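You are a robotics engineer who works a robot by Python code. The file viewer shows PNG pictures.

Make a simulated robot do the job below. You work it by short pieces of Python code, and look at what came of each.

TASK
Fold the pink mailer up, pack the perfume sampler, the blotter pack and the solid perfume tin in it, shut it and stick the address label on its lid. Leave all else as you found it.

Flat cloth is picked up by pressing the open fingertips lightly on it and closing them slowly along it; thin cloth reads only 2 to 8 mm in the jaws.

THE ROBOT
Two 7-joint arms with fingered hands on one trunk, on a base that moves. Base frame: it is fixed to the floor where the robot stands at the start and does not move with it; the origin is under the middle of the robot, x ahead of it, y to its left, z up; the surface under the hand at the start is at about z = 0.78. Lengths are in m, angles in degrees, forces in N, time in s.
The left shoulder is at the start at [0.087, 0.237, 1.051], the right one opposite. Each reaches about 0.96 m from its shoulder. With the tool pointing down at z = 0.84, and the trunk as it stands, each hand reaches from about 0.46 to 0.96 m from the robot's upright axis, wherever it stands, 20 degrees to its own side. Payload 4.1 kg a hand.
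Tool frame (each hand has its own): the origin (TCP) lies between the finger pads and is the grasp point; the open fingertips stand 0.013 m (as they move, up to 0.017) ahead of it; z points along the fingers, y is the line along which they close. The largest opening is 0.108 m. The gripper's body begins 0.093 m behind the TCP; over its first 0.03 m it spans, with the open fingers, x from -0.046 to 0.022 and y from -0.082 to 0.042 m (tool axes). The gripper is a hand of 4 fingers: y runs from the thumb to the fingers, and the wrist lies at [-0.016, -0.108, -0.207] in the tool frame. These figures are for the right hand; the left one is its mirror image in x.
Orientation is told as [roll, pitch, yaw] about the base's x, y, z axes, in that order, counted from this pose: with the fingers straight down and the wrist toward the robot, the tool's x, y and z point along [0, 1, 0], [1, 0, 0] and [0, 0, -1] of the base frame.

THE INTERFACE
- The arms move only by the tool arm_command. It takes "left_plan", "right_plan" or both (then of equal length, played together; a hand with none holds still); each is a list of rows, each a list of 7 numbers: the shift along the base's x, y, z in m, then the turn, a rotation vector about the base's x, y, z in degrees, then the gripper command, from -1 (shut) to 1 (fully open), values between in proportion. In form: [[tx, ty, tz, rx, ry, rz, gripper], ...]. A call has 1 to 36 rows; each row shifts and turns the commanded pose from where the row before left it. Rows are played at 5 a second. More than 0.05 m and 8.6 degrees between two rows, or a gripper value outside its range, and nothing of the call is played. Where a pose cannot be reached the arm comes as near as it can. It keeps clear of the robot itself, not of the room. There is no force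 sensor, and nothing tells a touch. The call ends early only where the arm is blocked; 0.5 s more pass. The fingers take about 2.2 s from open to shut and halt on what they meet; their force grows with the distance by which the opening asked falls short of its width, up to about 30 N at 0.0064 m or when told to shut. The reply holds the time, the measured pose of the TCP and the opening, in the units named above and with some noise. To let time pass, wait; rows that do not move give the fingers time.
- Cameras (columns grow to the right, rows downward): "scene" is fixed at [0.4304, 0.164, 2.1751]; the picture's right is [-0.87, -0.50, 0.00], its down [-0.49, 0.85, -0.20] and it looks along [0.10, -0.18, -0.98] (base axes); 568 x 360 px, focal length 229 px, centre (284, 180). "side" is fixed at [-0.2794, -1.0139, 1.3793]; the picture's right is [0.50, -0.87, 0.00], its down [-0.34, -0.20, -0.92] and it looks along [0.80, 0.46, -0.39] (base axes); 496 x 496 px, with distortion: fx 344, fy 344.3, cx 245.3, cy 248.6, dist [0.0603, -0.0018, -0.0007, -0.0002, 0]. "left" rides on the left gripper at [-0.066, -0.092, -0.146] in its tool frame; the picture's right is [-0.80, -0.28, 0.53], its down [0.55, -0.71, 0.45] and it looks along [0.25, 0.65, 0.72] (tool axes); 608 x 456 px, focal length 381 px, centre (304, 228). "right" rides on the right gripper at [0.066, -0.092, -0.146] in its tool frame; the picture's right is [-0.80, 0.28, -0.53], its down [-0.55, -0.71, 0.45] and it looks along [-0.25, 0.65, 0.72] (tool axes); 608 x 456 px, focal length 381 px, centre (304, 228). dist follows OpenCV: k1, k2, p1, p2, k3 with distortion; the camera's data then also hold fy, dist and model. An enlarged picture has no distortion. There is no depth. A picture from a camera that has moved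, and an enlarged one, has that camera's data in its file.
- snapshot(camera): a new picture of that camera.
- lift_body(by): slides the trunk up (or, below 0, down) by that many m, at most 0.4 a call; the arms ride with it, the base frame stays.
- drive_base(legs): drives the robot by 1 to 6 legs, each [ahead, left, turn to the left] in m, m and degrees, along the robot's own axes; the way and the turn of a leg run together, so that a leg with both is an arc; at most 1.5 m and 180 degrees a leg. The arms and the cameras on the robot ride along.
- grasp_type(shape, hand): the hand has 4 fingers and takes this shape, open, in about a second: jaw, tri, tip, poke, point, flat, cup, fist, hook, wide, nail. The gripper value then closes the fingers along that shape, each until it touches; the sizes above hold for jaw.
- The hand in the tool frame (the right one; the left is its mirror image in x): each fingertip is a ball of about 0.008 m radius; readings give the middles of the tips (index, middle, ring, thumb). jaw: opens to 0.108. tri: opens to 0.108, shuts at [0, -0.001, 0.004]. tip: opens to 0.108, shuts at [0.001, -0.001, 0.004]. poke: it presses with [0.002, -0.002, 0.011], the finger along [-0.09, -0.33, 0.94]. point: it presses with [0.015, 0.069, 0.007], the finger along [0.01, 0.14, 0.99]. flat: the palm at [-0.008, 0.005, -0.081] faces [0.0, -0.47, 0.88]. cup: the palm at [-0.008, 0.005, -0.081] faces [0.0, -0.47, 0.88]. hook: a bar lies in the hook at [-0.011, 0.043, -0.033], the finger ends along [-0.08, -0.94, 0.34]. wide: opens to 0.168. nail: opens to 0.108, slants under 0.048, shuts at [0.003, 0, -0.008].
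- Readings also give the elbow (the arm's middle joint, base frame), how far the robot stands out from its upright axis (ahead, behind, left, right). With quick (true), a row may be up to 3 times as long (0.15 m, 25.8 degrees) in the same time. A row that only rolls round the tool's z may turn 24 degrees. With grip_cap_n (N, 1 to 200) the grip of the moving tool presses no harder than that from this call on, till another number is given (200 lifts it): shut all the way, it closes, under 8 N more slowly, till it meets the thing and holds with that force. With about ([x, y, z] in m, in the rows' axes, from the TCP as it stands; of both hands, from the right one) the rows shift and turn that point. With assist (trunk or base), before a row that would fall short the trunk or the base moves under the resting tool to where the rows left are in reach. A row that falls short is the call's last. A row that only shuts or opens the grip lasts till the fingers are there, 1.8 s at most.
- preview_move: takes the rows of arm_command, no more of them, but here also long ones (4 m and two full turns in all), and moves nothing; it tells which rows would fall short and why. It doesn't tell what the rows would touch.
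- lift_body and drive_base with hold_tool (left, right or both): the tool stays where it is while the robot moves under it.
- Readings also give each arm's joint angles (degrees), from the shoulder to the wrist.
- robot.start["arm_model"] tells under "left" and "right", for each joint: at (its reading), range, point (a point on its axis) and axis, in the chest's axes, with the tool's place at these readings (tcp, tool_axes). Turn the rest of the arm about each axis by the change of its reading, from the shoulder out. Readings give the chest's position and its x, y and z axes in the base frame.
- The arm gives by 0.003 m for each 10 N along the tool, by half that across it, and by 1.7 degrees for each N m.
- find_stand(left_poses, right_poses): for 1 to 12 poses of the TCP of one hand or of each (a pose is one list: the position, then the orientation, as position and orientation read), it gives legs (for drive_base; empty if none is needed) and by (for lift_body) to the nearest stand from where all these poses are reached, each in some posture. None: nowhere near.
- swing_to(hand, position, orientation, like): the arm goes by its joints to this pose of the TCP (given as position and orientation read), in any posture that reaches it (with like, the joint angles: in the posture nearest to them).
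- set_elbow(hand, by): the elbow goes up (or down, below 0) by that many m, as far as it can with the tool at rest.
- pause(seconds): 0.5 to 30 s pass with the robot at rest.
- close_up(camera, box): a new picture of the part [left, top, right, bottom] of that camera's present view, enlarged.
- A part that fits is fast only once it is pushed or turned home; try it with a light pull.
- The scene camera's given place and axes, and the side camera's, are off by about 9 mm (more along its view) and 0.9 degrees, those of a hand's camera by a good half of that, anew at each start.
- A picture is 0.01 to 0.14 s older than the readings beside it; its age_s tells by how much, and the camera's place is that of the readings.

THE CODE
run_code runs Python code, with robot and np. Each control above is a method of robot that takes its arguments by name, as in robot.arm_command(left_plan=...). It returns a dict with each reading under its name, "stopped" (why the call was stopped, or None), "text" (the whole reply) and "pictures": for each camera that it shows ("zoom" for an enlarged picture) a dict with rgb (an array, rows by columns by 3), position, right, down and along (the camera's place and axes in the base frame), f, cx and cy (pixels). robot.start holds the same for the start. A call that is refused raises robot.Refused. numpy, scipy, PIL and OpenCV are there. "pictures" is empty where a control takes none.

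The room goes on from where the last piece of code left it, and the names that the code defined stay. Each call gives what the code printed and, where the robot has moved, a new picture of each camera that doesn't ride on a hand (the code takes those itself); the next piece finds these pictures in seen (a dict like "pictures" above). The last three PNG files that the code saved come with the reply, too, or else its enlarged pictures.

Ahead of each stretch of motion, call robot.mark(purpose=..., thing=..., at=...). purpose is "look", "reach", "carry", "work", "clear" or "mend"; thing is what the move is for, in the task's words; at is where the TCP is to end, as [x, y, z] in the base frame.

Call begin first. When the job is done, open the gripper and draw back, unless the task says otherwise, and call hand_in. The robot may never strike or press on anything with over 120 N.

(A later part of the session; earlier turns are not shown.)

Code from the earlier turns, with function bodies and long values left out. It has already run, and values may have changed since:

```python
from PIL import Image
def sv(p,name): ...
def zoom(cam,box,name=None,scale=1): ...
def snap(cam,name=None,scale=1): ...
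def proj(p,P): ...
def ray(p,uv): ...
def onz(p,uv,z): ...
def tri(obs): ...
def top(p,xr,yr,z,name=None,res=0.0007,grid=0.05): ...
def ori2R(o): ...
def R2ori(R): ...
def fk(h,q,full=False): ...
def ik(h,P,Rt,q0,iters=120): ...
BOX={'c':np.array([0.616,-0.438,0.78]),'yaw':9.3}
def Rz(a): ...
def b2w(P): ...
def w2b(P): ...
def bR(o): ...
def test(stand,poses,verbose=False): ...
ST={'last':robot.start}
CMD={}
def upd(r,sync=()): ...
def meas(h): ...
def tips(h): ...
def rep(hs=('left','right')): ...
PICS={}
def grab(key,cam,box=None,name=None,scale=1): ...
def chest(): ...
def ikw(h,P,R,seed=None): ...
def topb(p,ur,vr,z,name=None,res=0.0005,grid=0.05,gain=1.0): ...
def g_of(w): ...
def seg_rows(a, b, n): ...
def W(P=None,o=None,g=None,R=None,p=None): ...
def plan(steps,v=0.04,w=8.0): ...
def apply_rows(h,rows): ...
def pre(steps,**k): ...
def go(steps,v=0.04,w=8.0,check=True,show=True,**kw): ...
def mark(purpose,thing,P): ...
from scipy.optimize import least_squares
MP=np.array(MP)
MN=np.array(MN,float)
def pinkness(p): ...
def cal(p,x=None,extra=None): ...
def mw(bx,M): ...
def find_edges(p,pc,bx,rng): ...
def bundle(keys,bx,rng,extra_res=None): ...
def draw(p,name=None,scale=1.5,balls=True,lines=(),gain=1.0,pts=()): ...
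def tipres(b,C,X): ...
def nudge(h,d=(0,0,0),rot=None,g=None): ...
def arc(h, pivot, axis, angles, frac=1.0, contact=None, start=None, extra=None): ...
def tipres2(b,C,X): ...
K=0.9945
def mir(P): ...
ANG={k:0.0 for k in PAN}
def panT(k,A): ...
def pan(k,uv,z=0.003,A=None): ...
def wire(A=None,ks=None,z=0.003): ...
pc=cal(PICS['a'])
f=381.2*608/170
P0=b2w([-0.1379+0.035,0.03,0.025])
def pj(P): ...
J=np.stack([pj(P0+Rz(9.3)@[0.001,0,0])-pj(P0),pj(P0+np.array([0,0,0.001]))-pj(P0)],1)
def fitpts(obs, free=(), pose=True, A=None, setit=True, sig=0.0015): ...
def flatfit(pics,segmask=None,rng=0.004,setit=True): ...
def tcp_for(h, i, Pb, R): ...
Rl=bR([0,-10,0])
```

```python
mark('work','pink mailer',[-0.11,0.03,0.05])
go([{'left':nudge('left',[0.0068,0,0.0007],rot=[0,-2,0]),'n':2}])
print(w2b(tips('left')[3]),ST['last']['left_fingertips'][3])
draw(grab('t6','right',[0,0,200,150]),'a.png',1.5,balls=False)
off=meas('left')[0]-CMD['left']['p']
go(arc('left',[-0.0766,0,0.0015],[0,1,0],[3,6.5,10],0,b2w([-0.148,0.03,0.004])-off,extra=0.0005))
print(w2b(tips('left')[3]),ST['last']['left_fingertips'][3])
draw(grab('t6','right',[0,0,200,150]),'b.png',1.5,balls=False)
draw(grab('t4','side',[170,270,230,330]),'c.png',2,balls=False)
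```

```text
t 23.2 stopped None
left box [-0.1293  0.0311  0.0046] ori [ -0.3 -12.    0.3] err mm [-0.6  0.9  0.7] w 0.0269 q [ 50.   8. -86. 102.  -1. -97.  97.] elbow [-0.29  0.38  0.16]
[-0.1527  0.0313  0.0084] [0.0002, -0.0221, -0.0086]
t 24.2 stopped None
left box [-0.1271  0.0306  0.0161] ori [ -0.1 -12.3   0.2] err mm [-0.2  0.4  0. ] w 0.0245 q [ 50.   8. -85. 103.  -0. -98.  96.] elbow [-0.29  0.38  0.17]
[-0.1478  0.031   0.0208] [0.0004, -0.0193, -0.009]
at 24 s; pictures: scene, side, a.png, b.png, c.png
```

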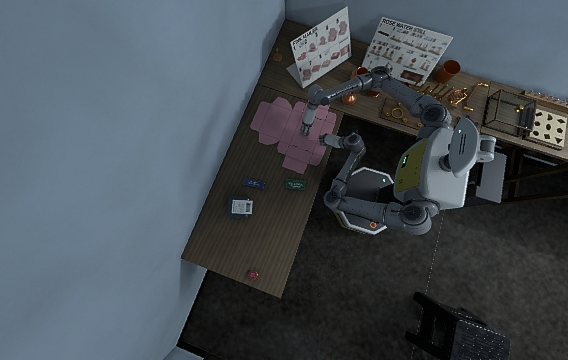

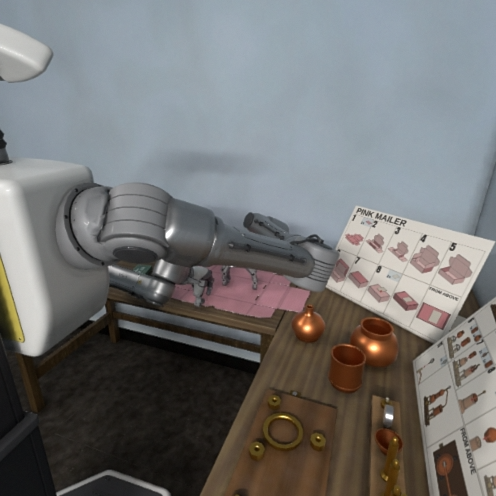

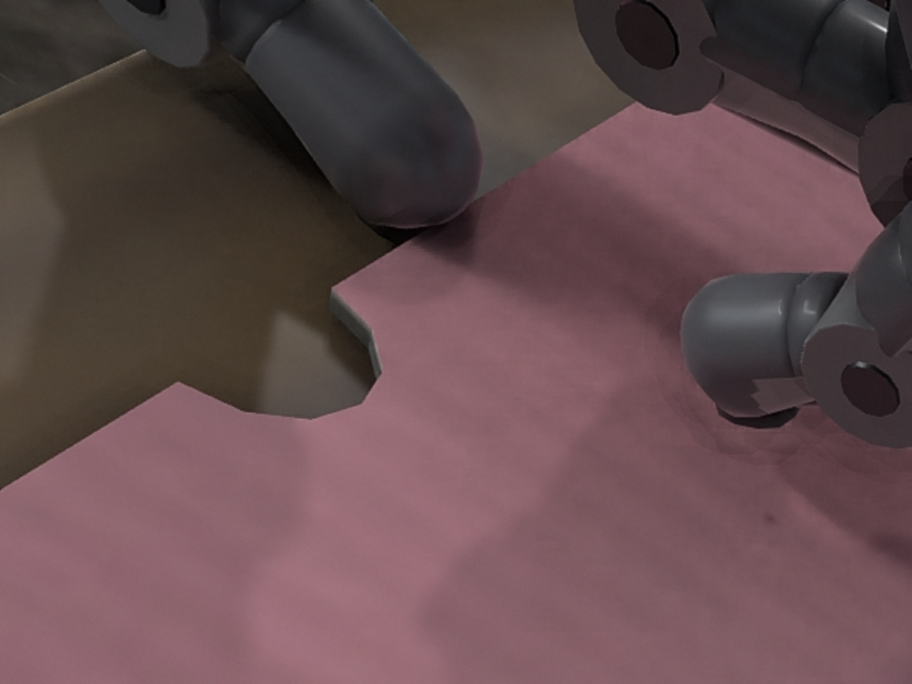

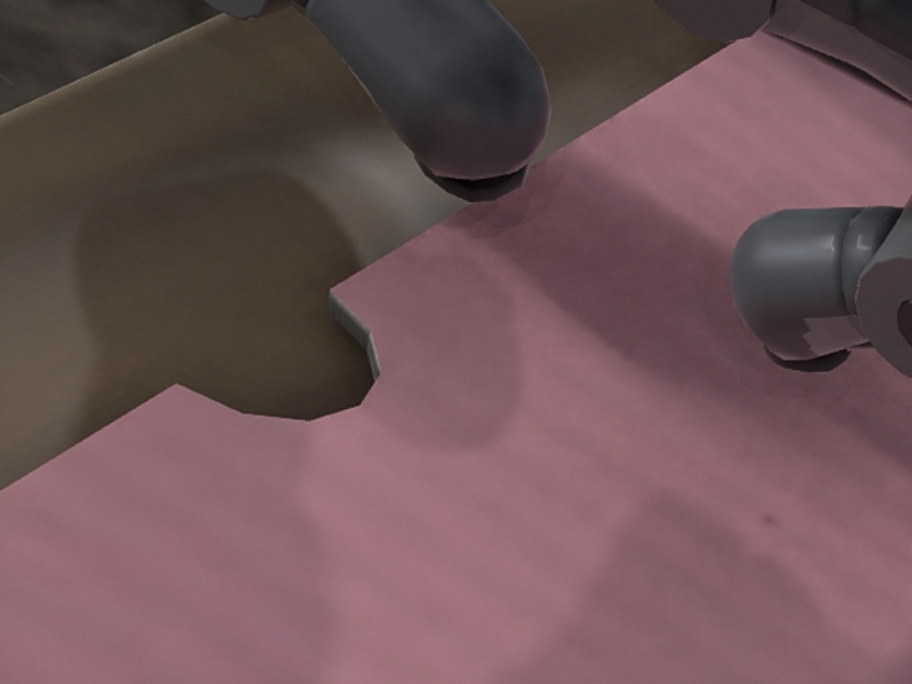

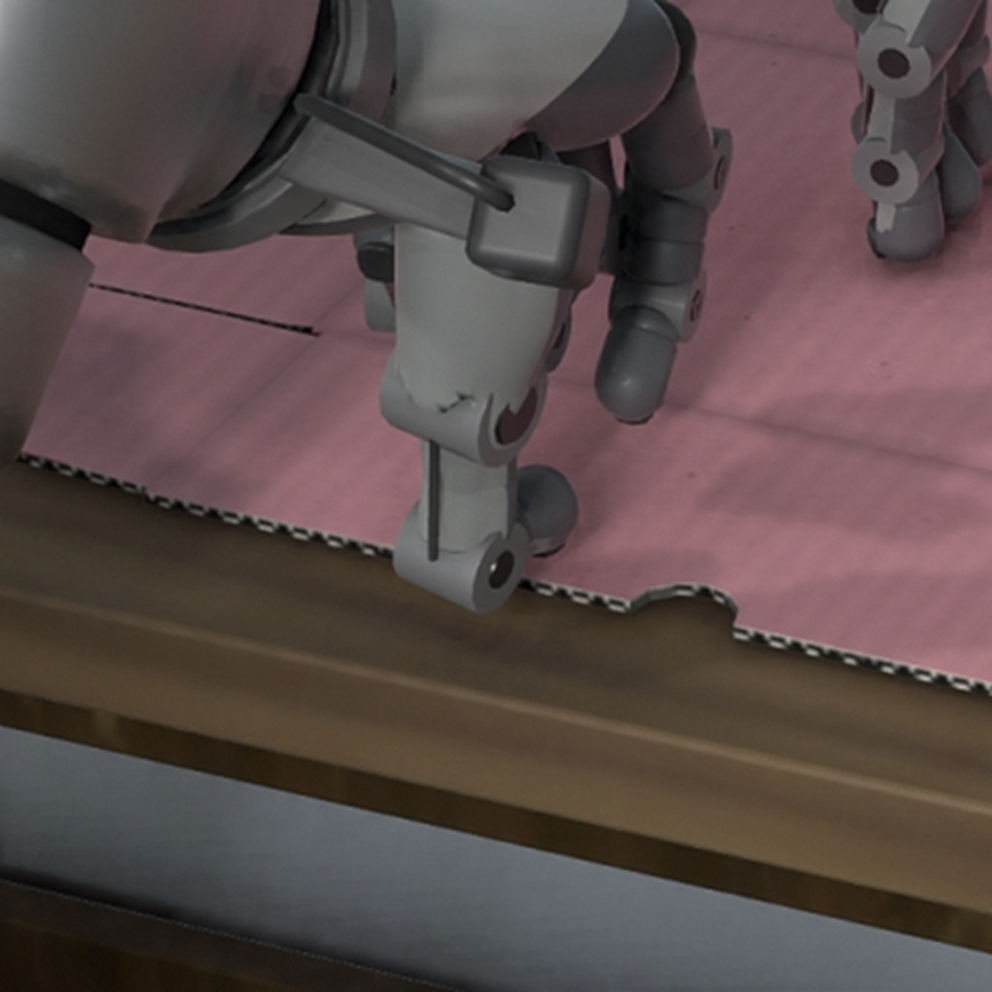

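```python
print(w2b(chest()[0]))
def chk(h,L,seed=None,shift=(0,0,0)):
    c,Rc=chest(); c=c+Rz(BOX['yaw'])@np.array(shift,float); q=seed if seed is not None else ST['last'][h+'_joint angles']
    for P,o in L:
        q,ep,er,mg=ik(h,Rc.T@(b2w(P)-c),Rc.T@bR(o),q)
        pts=fk(h,q,True)[2]
        print(h,P,o,np.round(q),'err %.4f %.1f margin %d'%(ep,er,mg),'elbow',np.round(w2b(Rc@pts[3]+c),2),'w5',np.round(w2b(Rc@pts[5]+c),2))
for sh in((0,0,0),(-0.06,0,0)):
    chk('left',[((-0.205,0.075,0.0),(0,-24,0)),((-0.18,0.075,0.0),(0,-24,0)),((-0.16,0.075,0.05),(0,-15,0)),((-0.105,0.075,0.065),(0,-5,0))],shift=sh)
    chk('right',[((-0.07,-0.035,0.014),(0,0,90))],shift=sh)
```

```text
[-0.6461  0.1416  0.4087]
left (-0.205, 0.075, 0.0) (0, -24, 0) [  4.  -0. -66. 105. -51. -78.  62.] err 0.0000 0.0 margin 22 elbow [-0.56  0.35  0.03] w5 [-0.39  0.09  0.15]
left (-0.18, 0.075, 0.0) (0, -24, 0) [  7.  -1. -64. 103. -48. -77.  63.] err 0.0000 0.0 margin 22 elbow [-0.53  0.35  0.03] w5 [-0.36  0.09  0.15]
left (-0.16, 0.075, 0.05) (0, -15, 0) [ 15.  -5. -59. 109. -35. -91.  52.] err 0.0000 0.0 margin 17 elbow [-0.48  0.32  0.05] w5 [-0.32  0.09  0.22]
left (-0.105, 0.075, 0.065) (0, -5, 0) [  34.    1.  -57.  105.   -9. -101.   62.] err 0.0000 0.0 margin 13 elbow [-0.36  0.35  0.1 ] w5 [-0.23  0.09  0.26]
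right (-0.07, -0.035, 0.014) (0, 0, 90) [ 41.  57. -51. 106.  91. -59. -43.] err 0.0000 0.0 margin 37 elbow [-0.32 -0.36  0.27] w5 [-0.05 -0.14  0.22]
left (-0.205, 0.075, 0.0) (0, -24, 0) [ 14.   1. -65. 100. -42. -79.  67.] err 0.0000 0.0 margin 24 elbow [-0.54  0.37  0.04] w5 [-0.39  0.09  0.15]
left (-0.18, 0.075, 0.0) (0, -24, 0) [ 17.   1. -63.  98. -40. -77.  67.] err 0.0000 0.0 margin 23 elbow [-0.53  0.36  0.05] w5 [-0.36  0.09  0.15]
left (-0.16, 0.075, 0.05) (0, -15, 0) [ 26.  -1. -58. 103. -24. -90.  59.] err 0.0000 0.0 margin 22 elbow [-0.47  0.35  0.07] w5 [-0.32  0.09  0.22]
left (-0.105, 0.075, 0.065) (0, -5, 0) [ 49.  10. -65.  99.   8. -94.  76.] err 0.0000 0.0 margin 20 elbow [-0.34  0.4   0.17] w5 [-0.23  0.09  0.26]
right (-0.07, -0.035, 0.014) (0, 0, 90) [ 46.  51. -49.  92.  94. -64. -50.] err 0.0000 0.0 margin 50 elbow [-0.34 -0.32  0.26] w5 [-0.05 -0.14  0.22]
at 24 s; pictures: none, as the robot has not moved
```

```python
mark('work','pink mailer',[-0.066,-0.022,0.013])
r0=CMD['right']['p'].copy(); U=Rz(BOX['yaw'])
steps=[{'right':{'p':r0+U@[0,0,0.0018]},'left':W([-0.14,0.04,0.035],[0,-14,0],g_of(0.036))},
       {'right':{'p':r0+U@[-0.07,0.012,0.0018]},'left':W([-0.212,0.085,0.03],[0,-24,0],g_of(0.038)),'n':6}]
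pre(steps)
go(steps)
print(ST['last']['left_fingertips'],ST['last']['right_fingertips'])
BOX['c']=BOX['c']+U@[-0.07,0.012,0]
flatfit([grab('s','scene',[245,90,375,178]),grab('d','side',[150,205,310,365])],lambda m:m[0]>-0.078,rng=0.012)
draw(PICS['s'],'a.png',2,lines=wire(),gain=1.3)
draw(grab('b','left',[0,0,608,456]),'b.png',1.5,lines=wire(),gain=1.3)
draw(grab('c','side',[150,250,280,330]),'c.png',2,lines=wire(),balls=False)
```

```text
7 rows; every row is in reach
t 26.1 stopped None
left box [-0.212   0.0862  0.0312] ori [ -0.3 -24.4   0.3] err mm [-0.   1.2  1.2] w 0.0375 q [  46.   13.  -99.  117.  -20. -111.  102.] elbow [-0.31  0.42  0.15]
right box [-0.064  -0.0227  0.0145] ori [-0.4 -0.9 90.2] err mm [3.2 0.4 2.5] w 0.087 q [ 41.  56. -50. 106.  90. -59. -42.] elbow [-0.31 -0.35  0.26]
[[-0.0012, 0.0266, -0.0076], [0.0083, -0.0039, -0.05], [0.0271, -0.0074, -0.0599], [0.0007, -0.0269, -0.009]] [[0.0093, 0.0519, 0.0039], [-0.0114, 0.0534, 0.0038], [-0.0266, 0.0546, -0.0004], [-0.0061, -0.0533, 0.0019]]
n 4 shift mm [ 4.7 -6.6] dyaw 2.34 med 0.19
at 26 s; pictures: scene, side, a.png, b.png, c.png
```

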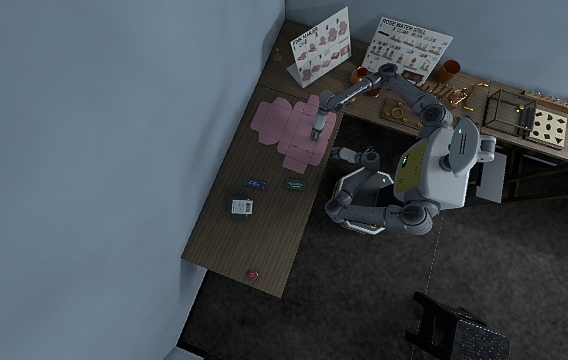

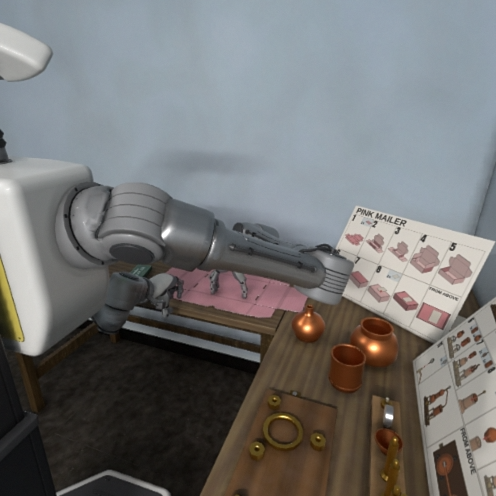

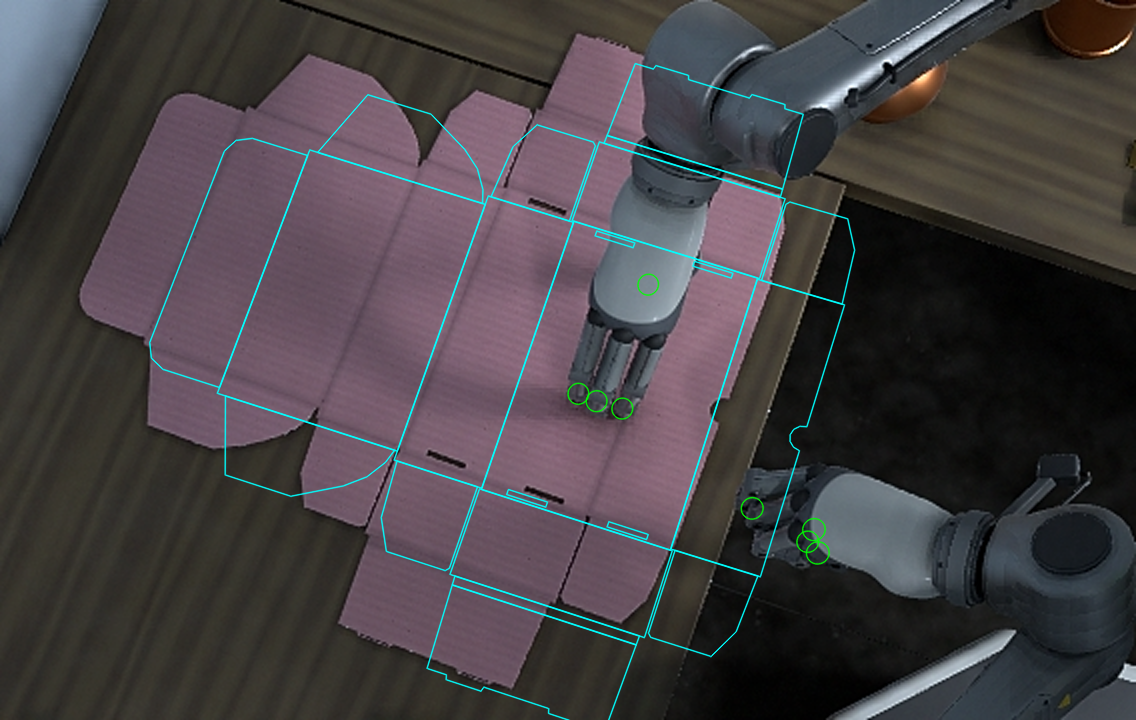

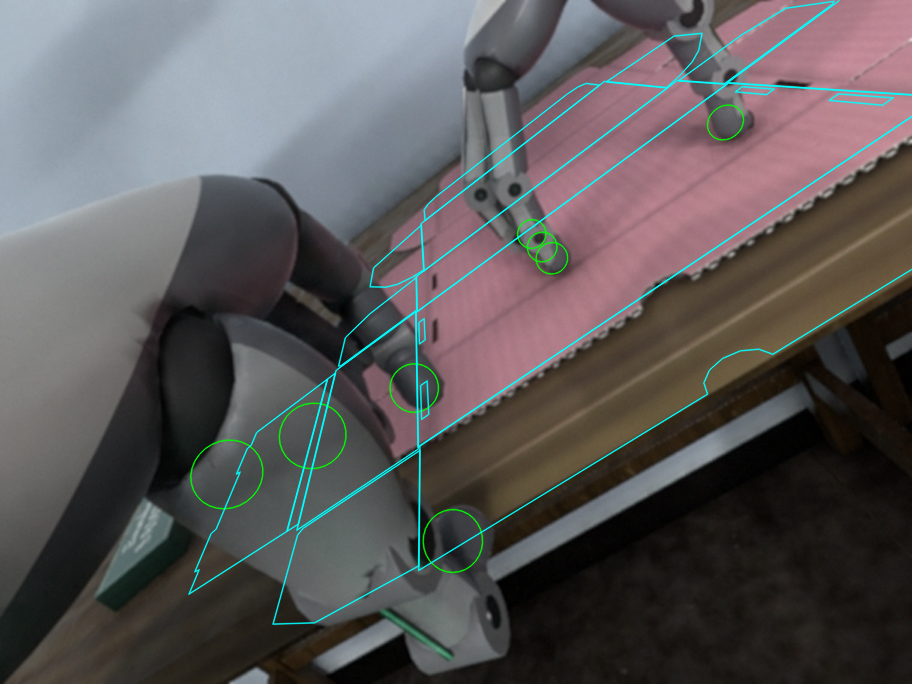

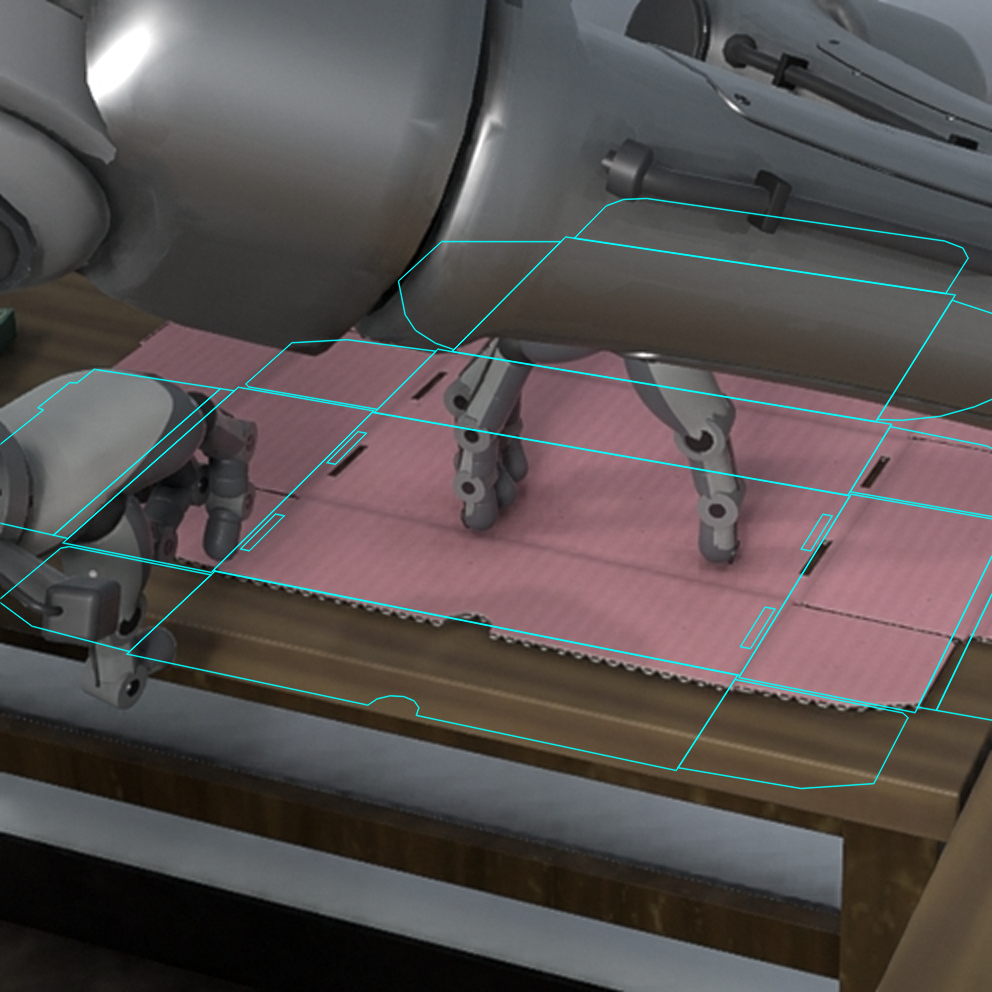

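```python
BOX['c']=np.array([0.6139,-0.4369,0.78]); BOX['yaw']=8.85
flatfit([PICS['s'],PICS['d']],lambda m:m[0]>-0.078,rng=0.008)
mark('mend','pink mailer',[-0.135,0.028,0.005])
upd(ST['last'],('left',))
Rl=bR([0,-13,0]); th=np.array([0.0003,-0.0235,-0.0087])
go([{'right':W([-0.06,-0.02,0.022],[0,-1,90],0.8),'left':W([-0.19,0.07,0.035],[0,-20,0],g_of(0.03))},
    {'right':W([0.02,-0.005,0.022],[0,-1,90]),'left':W(p=b2w([-0.16,0.03,0.022])-Rl@th,R=Rl),'v':0.03},
    {'right':W([0.02,-0.005,0.0105],[0,-1,90]),'left':W(p=b2w([-0.157,0.03,0.0092])-Rl@th,R=Rl),'n':2}])
print(w2b(tips('left')[[0,3]]),ST['last']['left_fingertips'][3])
draw(grab('t6','right',[0,0,200,150]),'a.png',1.5,balls=False)
draw(grab('t5','left',[220,240,440,420]),'b.png',1.5,gain=1.3,balls=False,lines=wire())
```

```text
n 246 shift mm [-0.1 -0.1] dyaw -0.02 med 0.21
t 27.7 stopped None
left box [-0.1317  0.0286  0.005 ] ori [ -0.  -12.8   0.2] err mm [ 0.4 -1.1 -1. ] w 0.0292 q [ 50.   8. -87. 102.  -2. -98.  97.] elbow [-0.29  0.38  0.16]
right box [ 0.0202 -0.0045  0.0137] ori [-0.3 -1.1 89.7] err mm [0.2 0.5 3.2] w 0.098 q [ 49.  46. -50.  86.  94. -64. -51.] elbow [-0.26 -0.29  0.26]
[[-0.1123  0.0272  0.0169]
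 [-0.156   0.0288  0.009 ]] [0.0002, -0.0228, -0.0093]
at 28 s; pictures: scene, side, a.png, b.png
```

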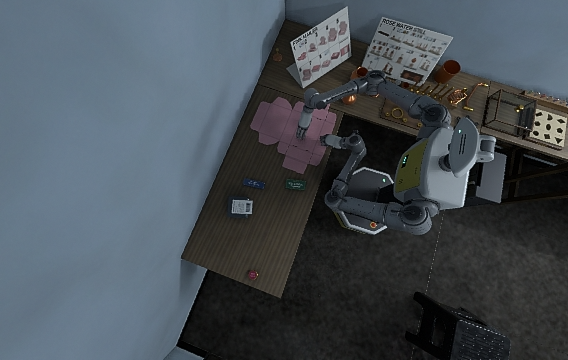

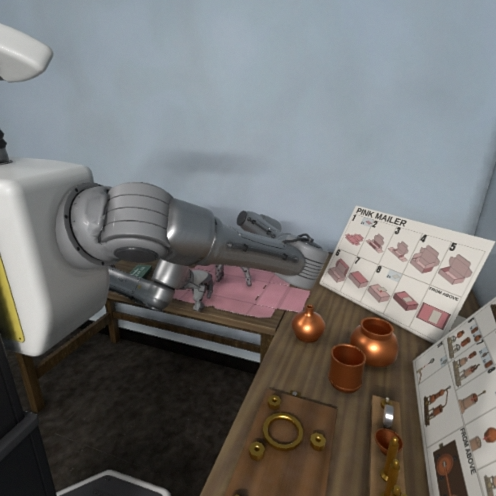

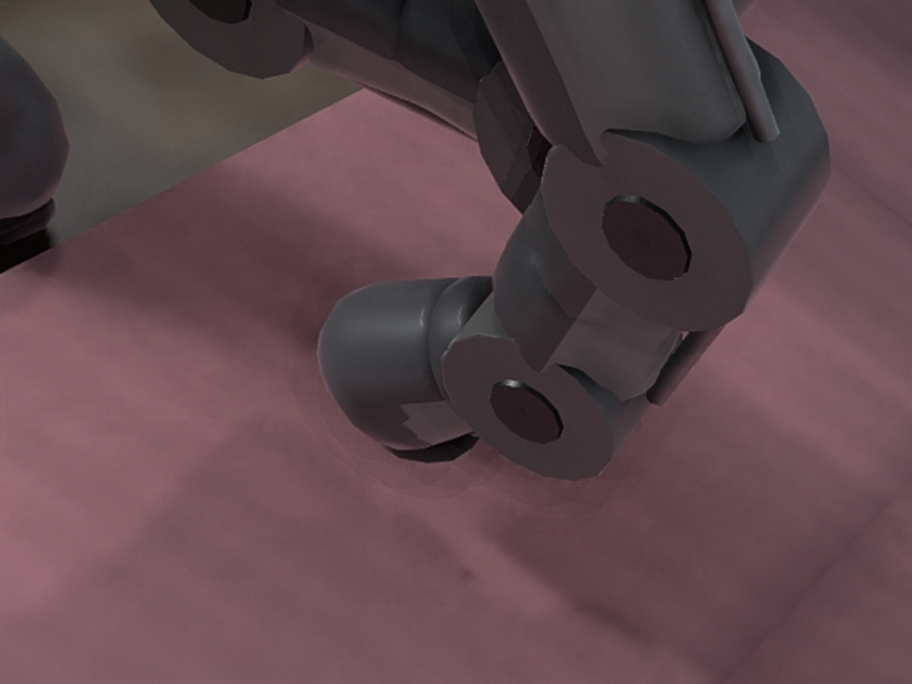

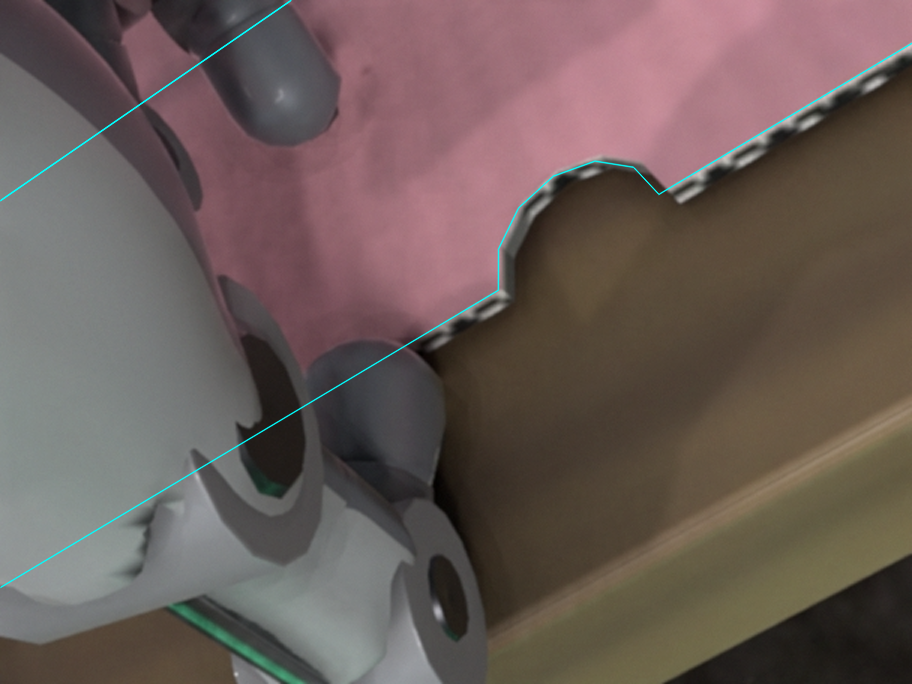

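```python
mark('work','pink mailer',[-0.105,0.028,0.04])
go([{'right':nudge('right',[0,0,-0.001]),'left':nudge('left',[0.002,0,0.0003])}],show=False)
go([{'left':{'g':-1.0}}],grip_cap_n=5)
print(w2b(tips('left')[[0,3]]),ST['last']['left_fingertips'])
draw(grab('t6','right',[0,0,200,150]),'a.png',1.5,balls=False)
draw(grab('t5','left',[220,240,440,420]),'b.png',1.5,gain=1.3,balls=False,lines=wire())
```

```text
t 33.5 stopped None
left box [-0.1315  0.0282  0.0056] ori [  0.  -12.8   0.1] err mm [-1.3 -1.5 -0.7] w 0.0084 q [ 50.   8. -87. 102.  -1. -97.  98.] elbow [-0.29  0.38  0.16]
[[-0.1319  0.0239  0.0151]
 [-0.1523  0.0284  0.0103]] [[-0.0043, 0.0017, -0.0094], [0.0091, -0.0035, -0.0621], [0.0264, -0.0048, -0.0689], [0.0002, -0.0192, -0.0092]]
at 35 s; pictures: scene, side, a.png, b.png
```

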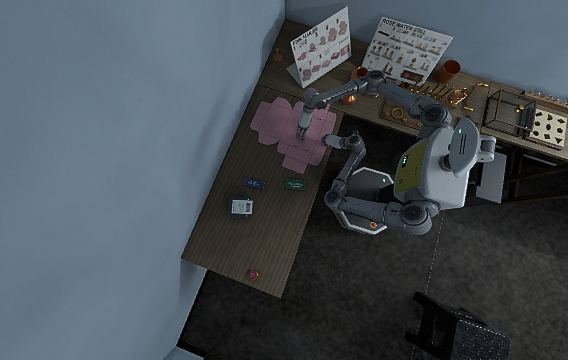

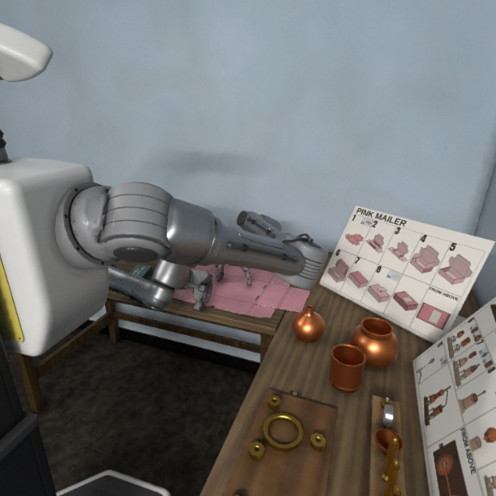

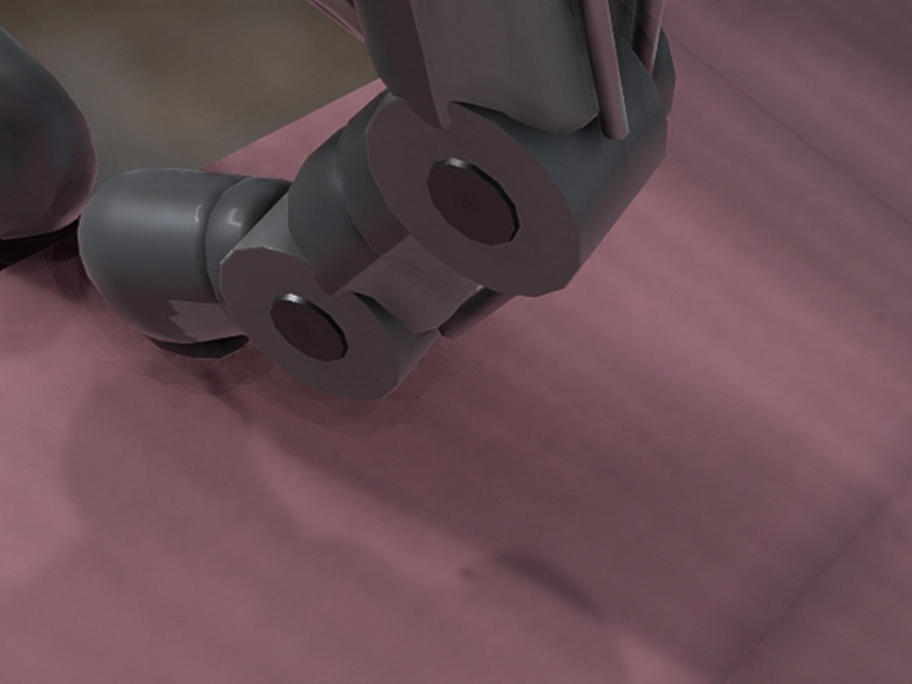

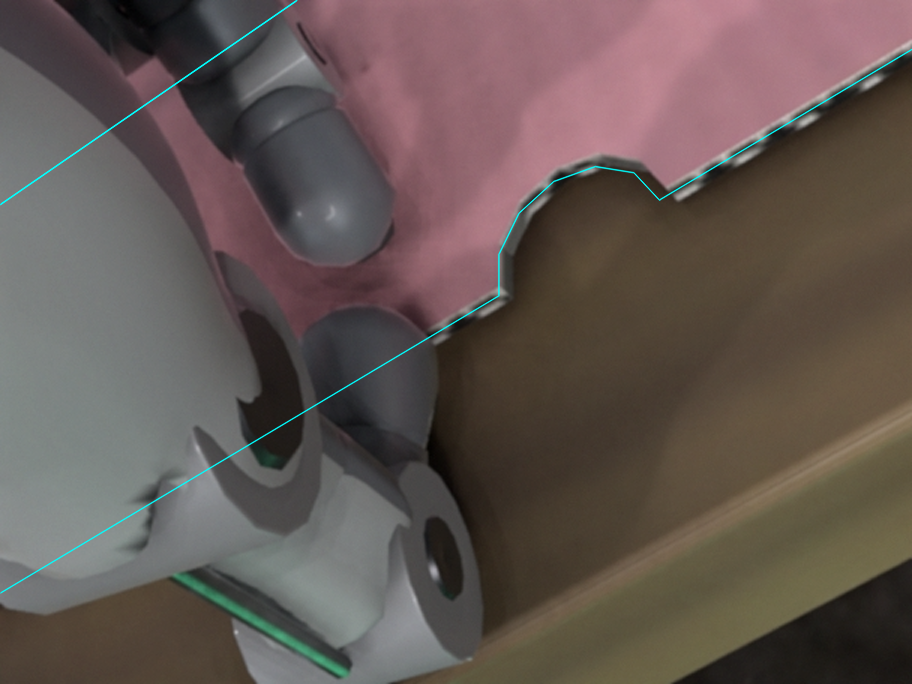

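```python
off=meas('left')[0]-CMD['left']['p']; st0=dict(CMD['left']); ct0=b2w([-0.148,0.028,0.003])-off
go(arc('left',[-0.0766,0,0.0015],[0,1,0],[3,7,12],0.9,ct0,start=st0))
print(w2b(tips('left')[[0,3]]),ST['last']['left_fingertips'][3])
draw(grab('t5','left',[220,240,440,420]),'b.png',1.5,gain=1.3,balls=False,lines=wire())
draw(grab('t4','side',[160,250,290,330]),'c.png',2,balls=False,lines=wire(ks=['front','feL','feR']))
```

```text
t 38.3 stopped None
left box [-0.1298  0.0274  0.0167] ori [ 0.3 -1.8 -0. ] err mm [-1.8 -2.3 -1. ] w 0.0019 q [ 51.   8. -79. 102.  11. -98.  92.] elbow [-0.29  0.38  0.17]
[[-0.1248  0.0247  0.0231]
 [-0.1446  0.026   0.0248]] [-0.0014, -0.0145, -0.0086]
at 38 s; pictures: scene, side, b.png, c.png
```

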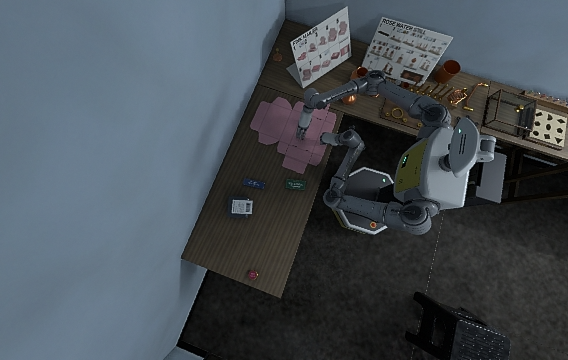

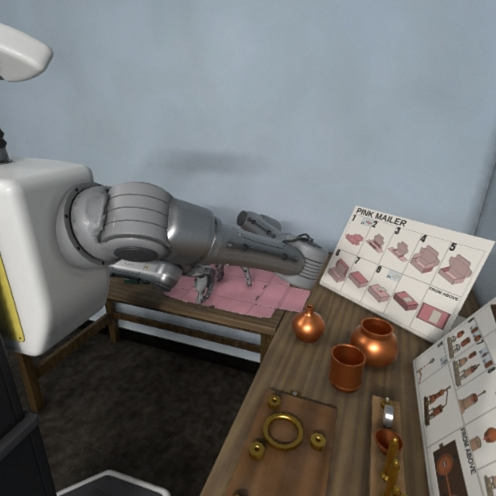

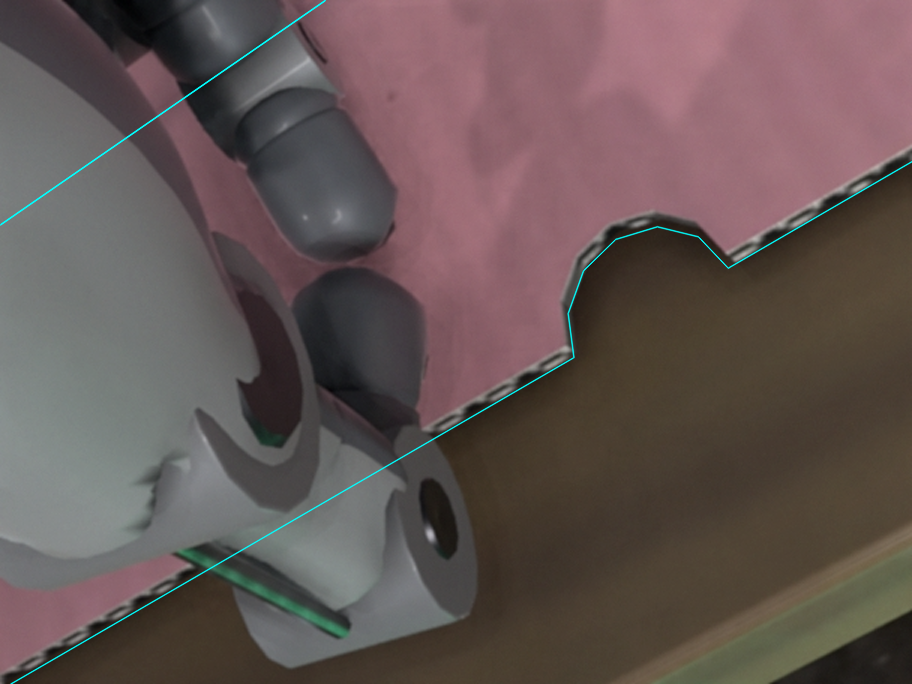

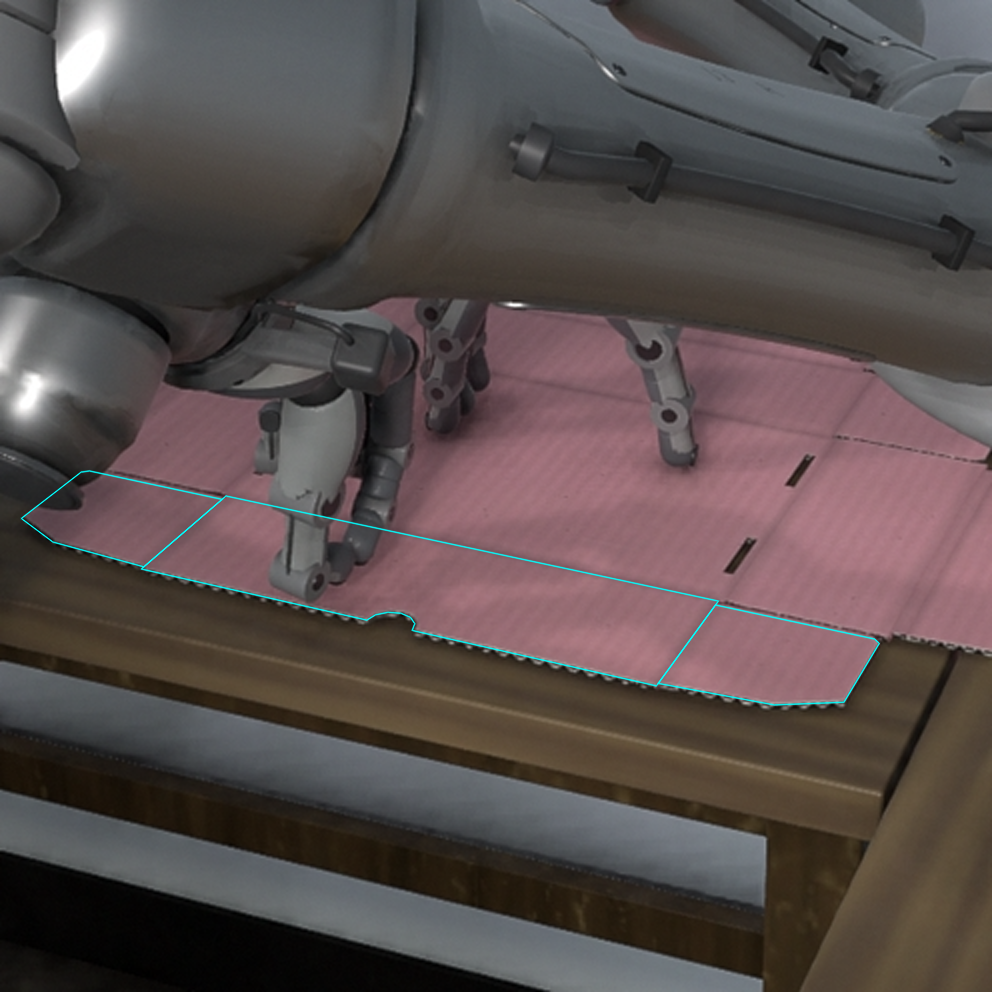

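```python
def dgrid(p,name,scale=2,gain=1.0,step=50):
    im=draw(p,None,scale,False,gain=gain)
    Image.fromarray(im).save(name)
grab('e1','scene',[280,0,400,120]); dgrid(PICS['e1'],'a.png',2,1.4)
grab('e2','side',[270,190,496,416]); dgrid(PICS['e2'],'b.png',2)
topb(grab('e3','scene',[225,120,355,210]),(-0.3,0.3),(-0.1,0.6),0.0,'c.png',res=0.0006,gain=1.5) if False else None
p=cal(grab('e3','scene',[225,110,365,220])); topb(p,(-0.3,0.3),(-0.3,0.6),0.0,'c.png',res=0.0007,gain=1.5)
```

```text
at 38 s; pictures: a.png, b.png, c.png
```

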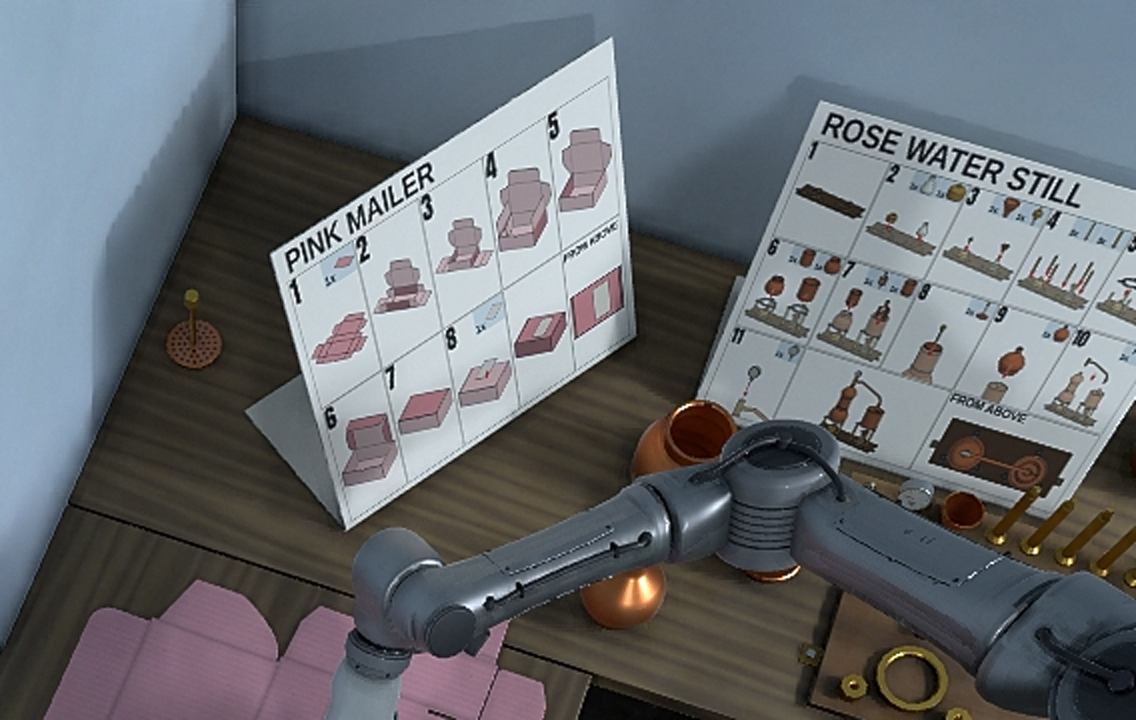

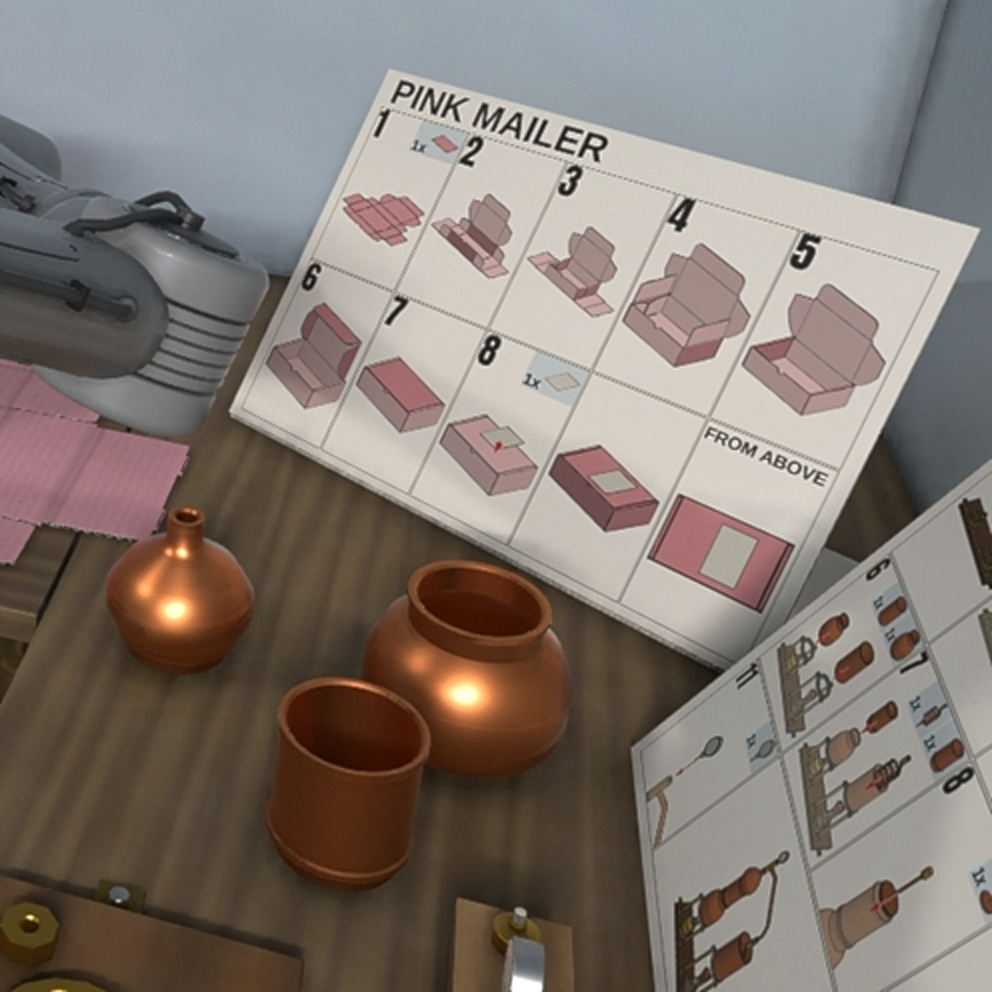

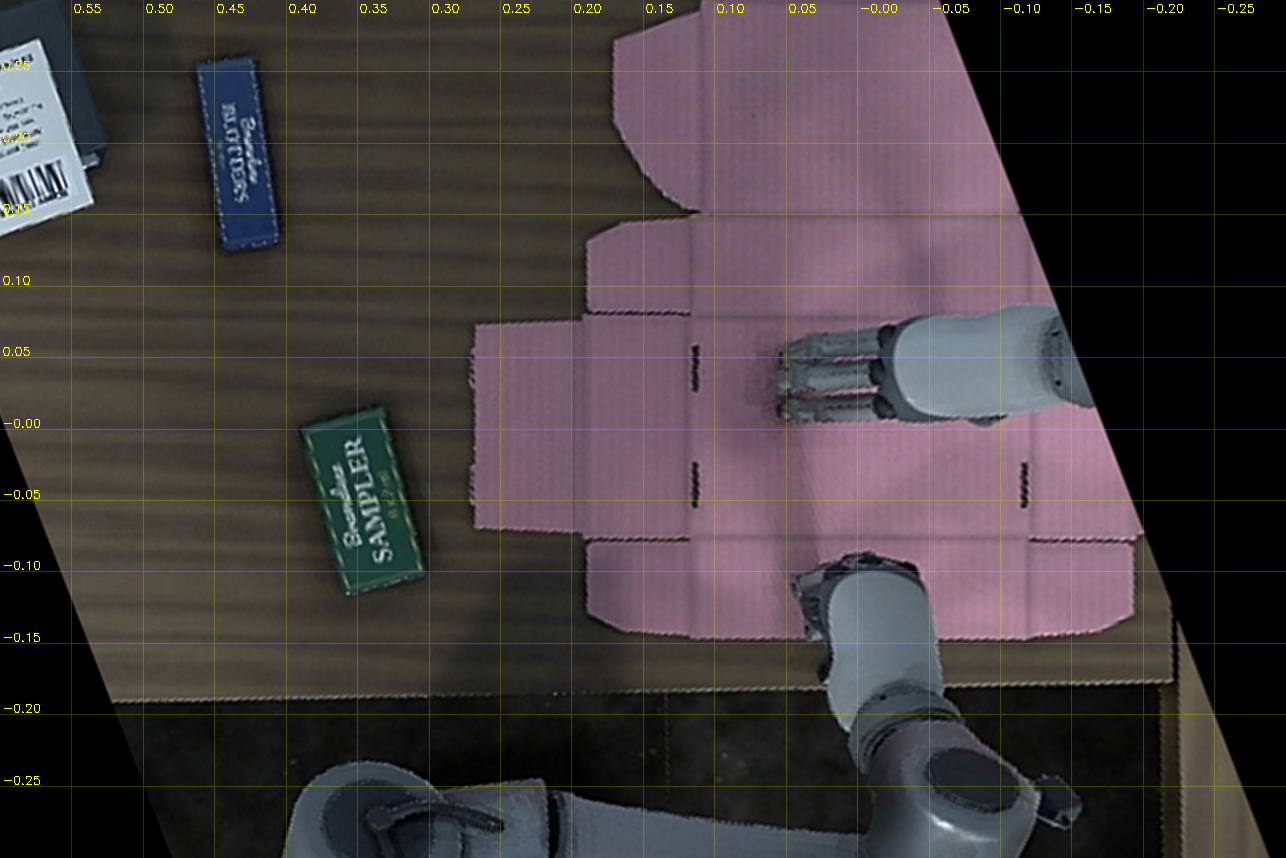

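```python
A_,B_=cal(PICS['e1']),cal(PICS['e2'])
OBST={}
for n,a,b in[('cardBL',(346,529),(231,412)),('cardTL',(271,252),(389,69)),('cardTR',(612,38),(979,229)),('potrim',(703,428),(479,597))]:
    X,e=tri([(A_,np.array(a)/2),(B_,np.array(b)/2)]); OBST[n]=X; print(n,w2b(X),e)
print('flask belly',w2b(tri([(A_,np.array((623,588))/2),(B_,np.array((181,597))/2)])[0]),'r',41/2/A_['f']*np.linalg.norm(b2w([-0.18,-0.33,0.04])-A_['position']))
for z in(0.08,0.1,0.12): print('flask top',w2b(onz(B_,np.array((186,516))/2,0.78+z)))
for z in(0.08,0.1,0.12): print('mug top',w2b(onz(B_,np.array((354,725))/2,0.78+z)))
print('mug base',w2b(onz(B_,np.array((340,845))/2,0.78)))
```

```text
cardBL [ 0.1364 -0.289   0.0054] [array([-0. ,  0.2]), array([ 0.2, -0.2])]
cardTL [ 0.2631 -0.3686  0.2666] [array([-0.1,  0.6]), array([ 0.5, -0.4])]
cardTR [ 0.0366 -0.7229  0.2665] [array([-0.1,  0.1]), array([ 0. , -0.1])]
potrim [-0.1918 -0.4796  0.094 ] [array([-0.1,  0.5]), array([ 0.8, -0.5])]
flask belly [-0.1734 -0.3109  0.0361] r 0.04922020807051754
flask top [-0.1495 -0.3063  0.08  ]
flask top [-0.1813 -0.3114  0.1   ]
flask top [-0.2131 -0.3166  0.12  ]
mug top [-0.3109 -0.4258  0.08  ]
mug top [-0.3365 -0.4263  0.1   ]
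mug top [-0.3621 -0.4268  0.12  ]
mug base [-0.3088 -0.4276  0.    ]
at 38 s; pictures: none, as the robot has not moved
```

```python
upd(ST['last'],('left',))
mark('reach','pink mailer',[0.05,0.31,0.03])
steps=[{'left':W([-0.11,0.08,0.06],[0,0,-15],-0.3),'right':W([0.02,-0.03,0.04],[0,0,82],0.7)},
       {'left':W([0.04,0.31,0.075],[0,10,-70],1.0),'right':W([0.05,-0.212,0.045],[0,5,5],0.25)}]
pre(steps); go(steps,grip_cap_n=200)
r=upd(robot.grasp_type(shape='flat',hand='left')); print(r['left_fingertips'],r['left_grip_width'],r['right_fingertips'])
print(w2b(tips('left')),w2b(tips('right')))
draw(grab('b','left',[0,0,608,456]),'a.png',1.5,gain=1.3,lines=wire())
draw(grab('a','right',[0,0,608,456]),'b.png',1.5,lines=wire())
```

```text
12 rows; every row is in reach
t 41.9 stopped None
left box [0.0425 0.3096 0.0751] ori [ -0.3   9.7 -70. ] err mm [ 2.5 -0.4  0.1] w 0.1001 q [ 68.  44. -70.  86.  90. -58. -23.] elbow [-0.25  0.58  0.35]
right box [ 0.0513 -0.211   0.0427] ori [-0.2  5.1  5.1] err mm [ 1.3  1.  -2.3] w 0.0672 q [ 36.  61. -44.  99.  47. -61.  43.] elbow [-0.35 -0.38  0.28]
[[-0.0113, 0.0978, -0.0211], [0.0105, 0.1138, -0.0193], [0.0372, 0.0995, -0.0188], [-0.0129, 0.0479, -0.0242]] 0.0001 [[0.0078, 0.0411, 0.0047], [-0.0098, 0.041, 0.0042], [-0.0272, 0.0418, 0.0], [-0.0044, -0.0417, 0.0034]]
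[[0.0661 0.2117 0.0797]
 [0.0918 0.2046 0.0751]
 [0.1121 0.227  0.0769]
 [0.0479 0.2569 0.091 ]] [[ 0.0909 -0.1997  0.0343]
 [ 0.0924 -0.2172  0.0349]
 [ 0.0951 -0.2344  0.0391]
 [ 0.01   -0.2191  0.043 ]]
at 43 s; pictures: scene, side, a.png, b.png
```

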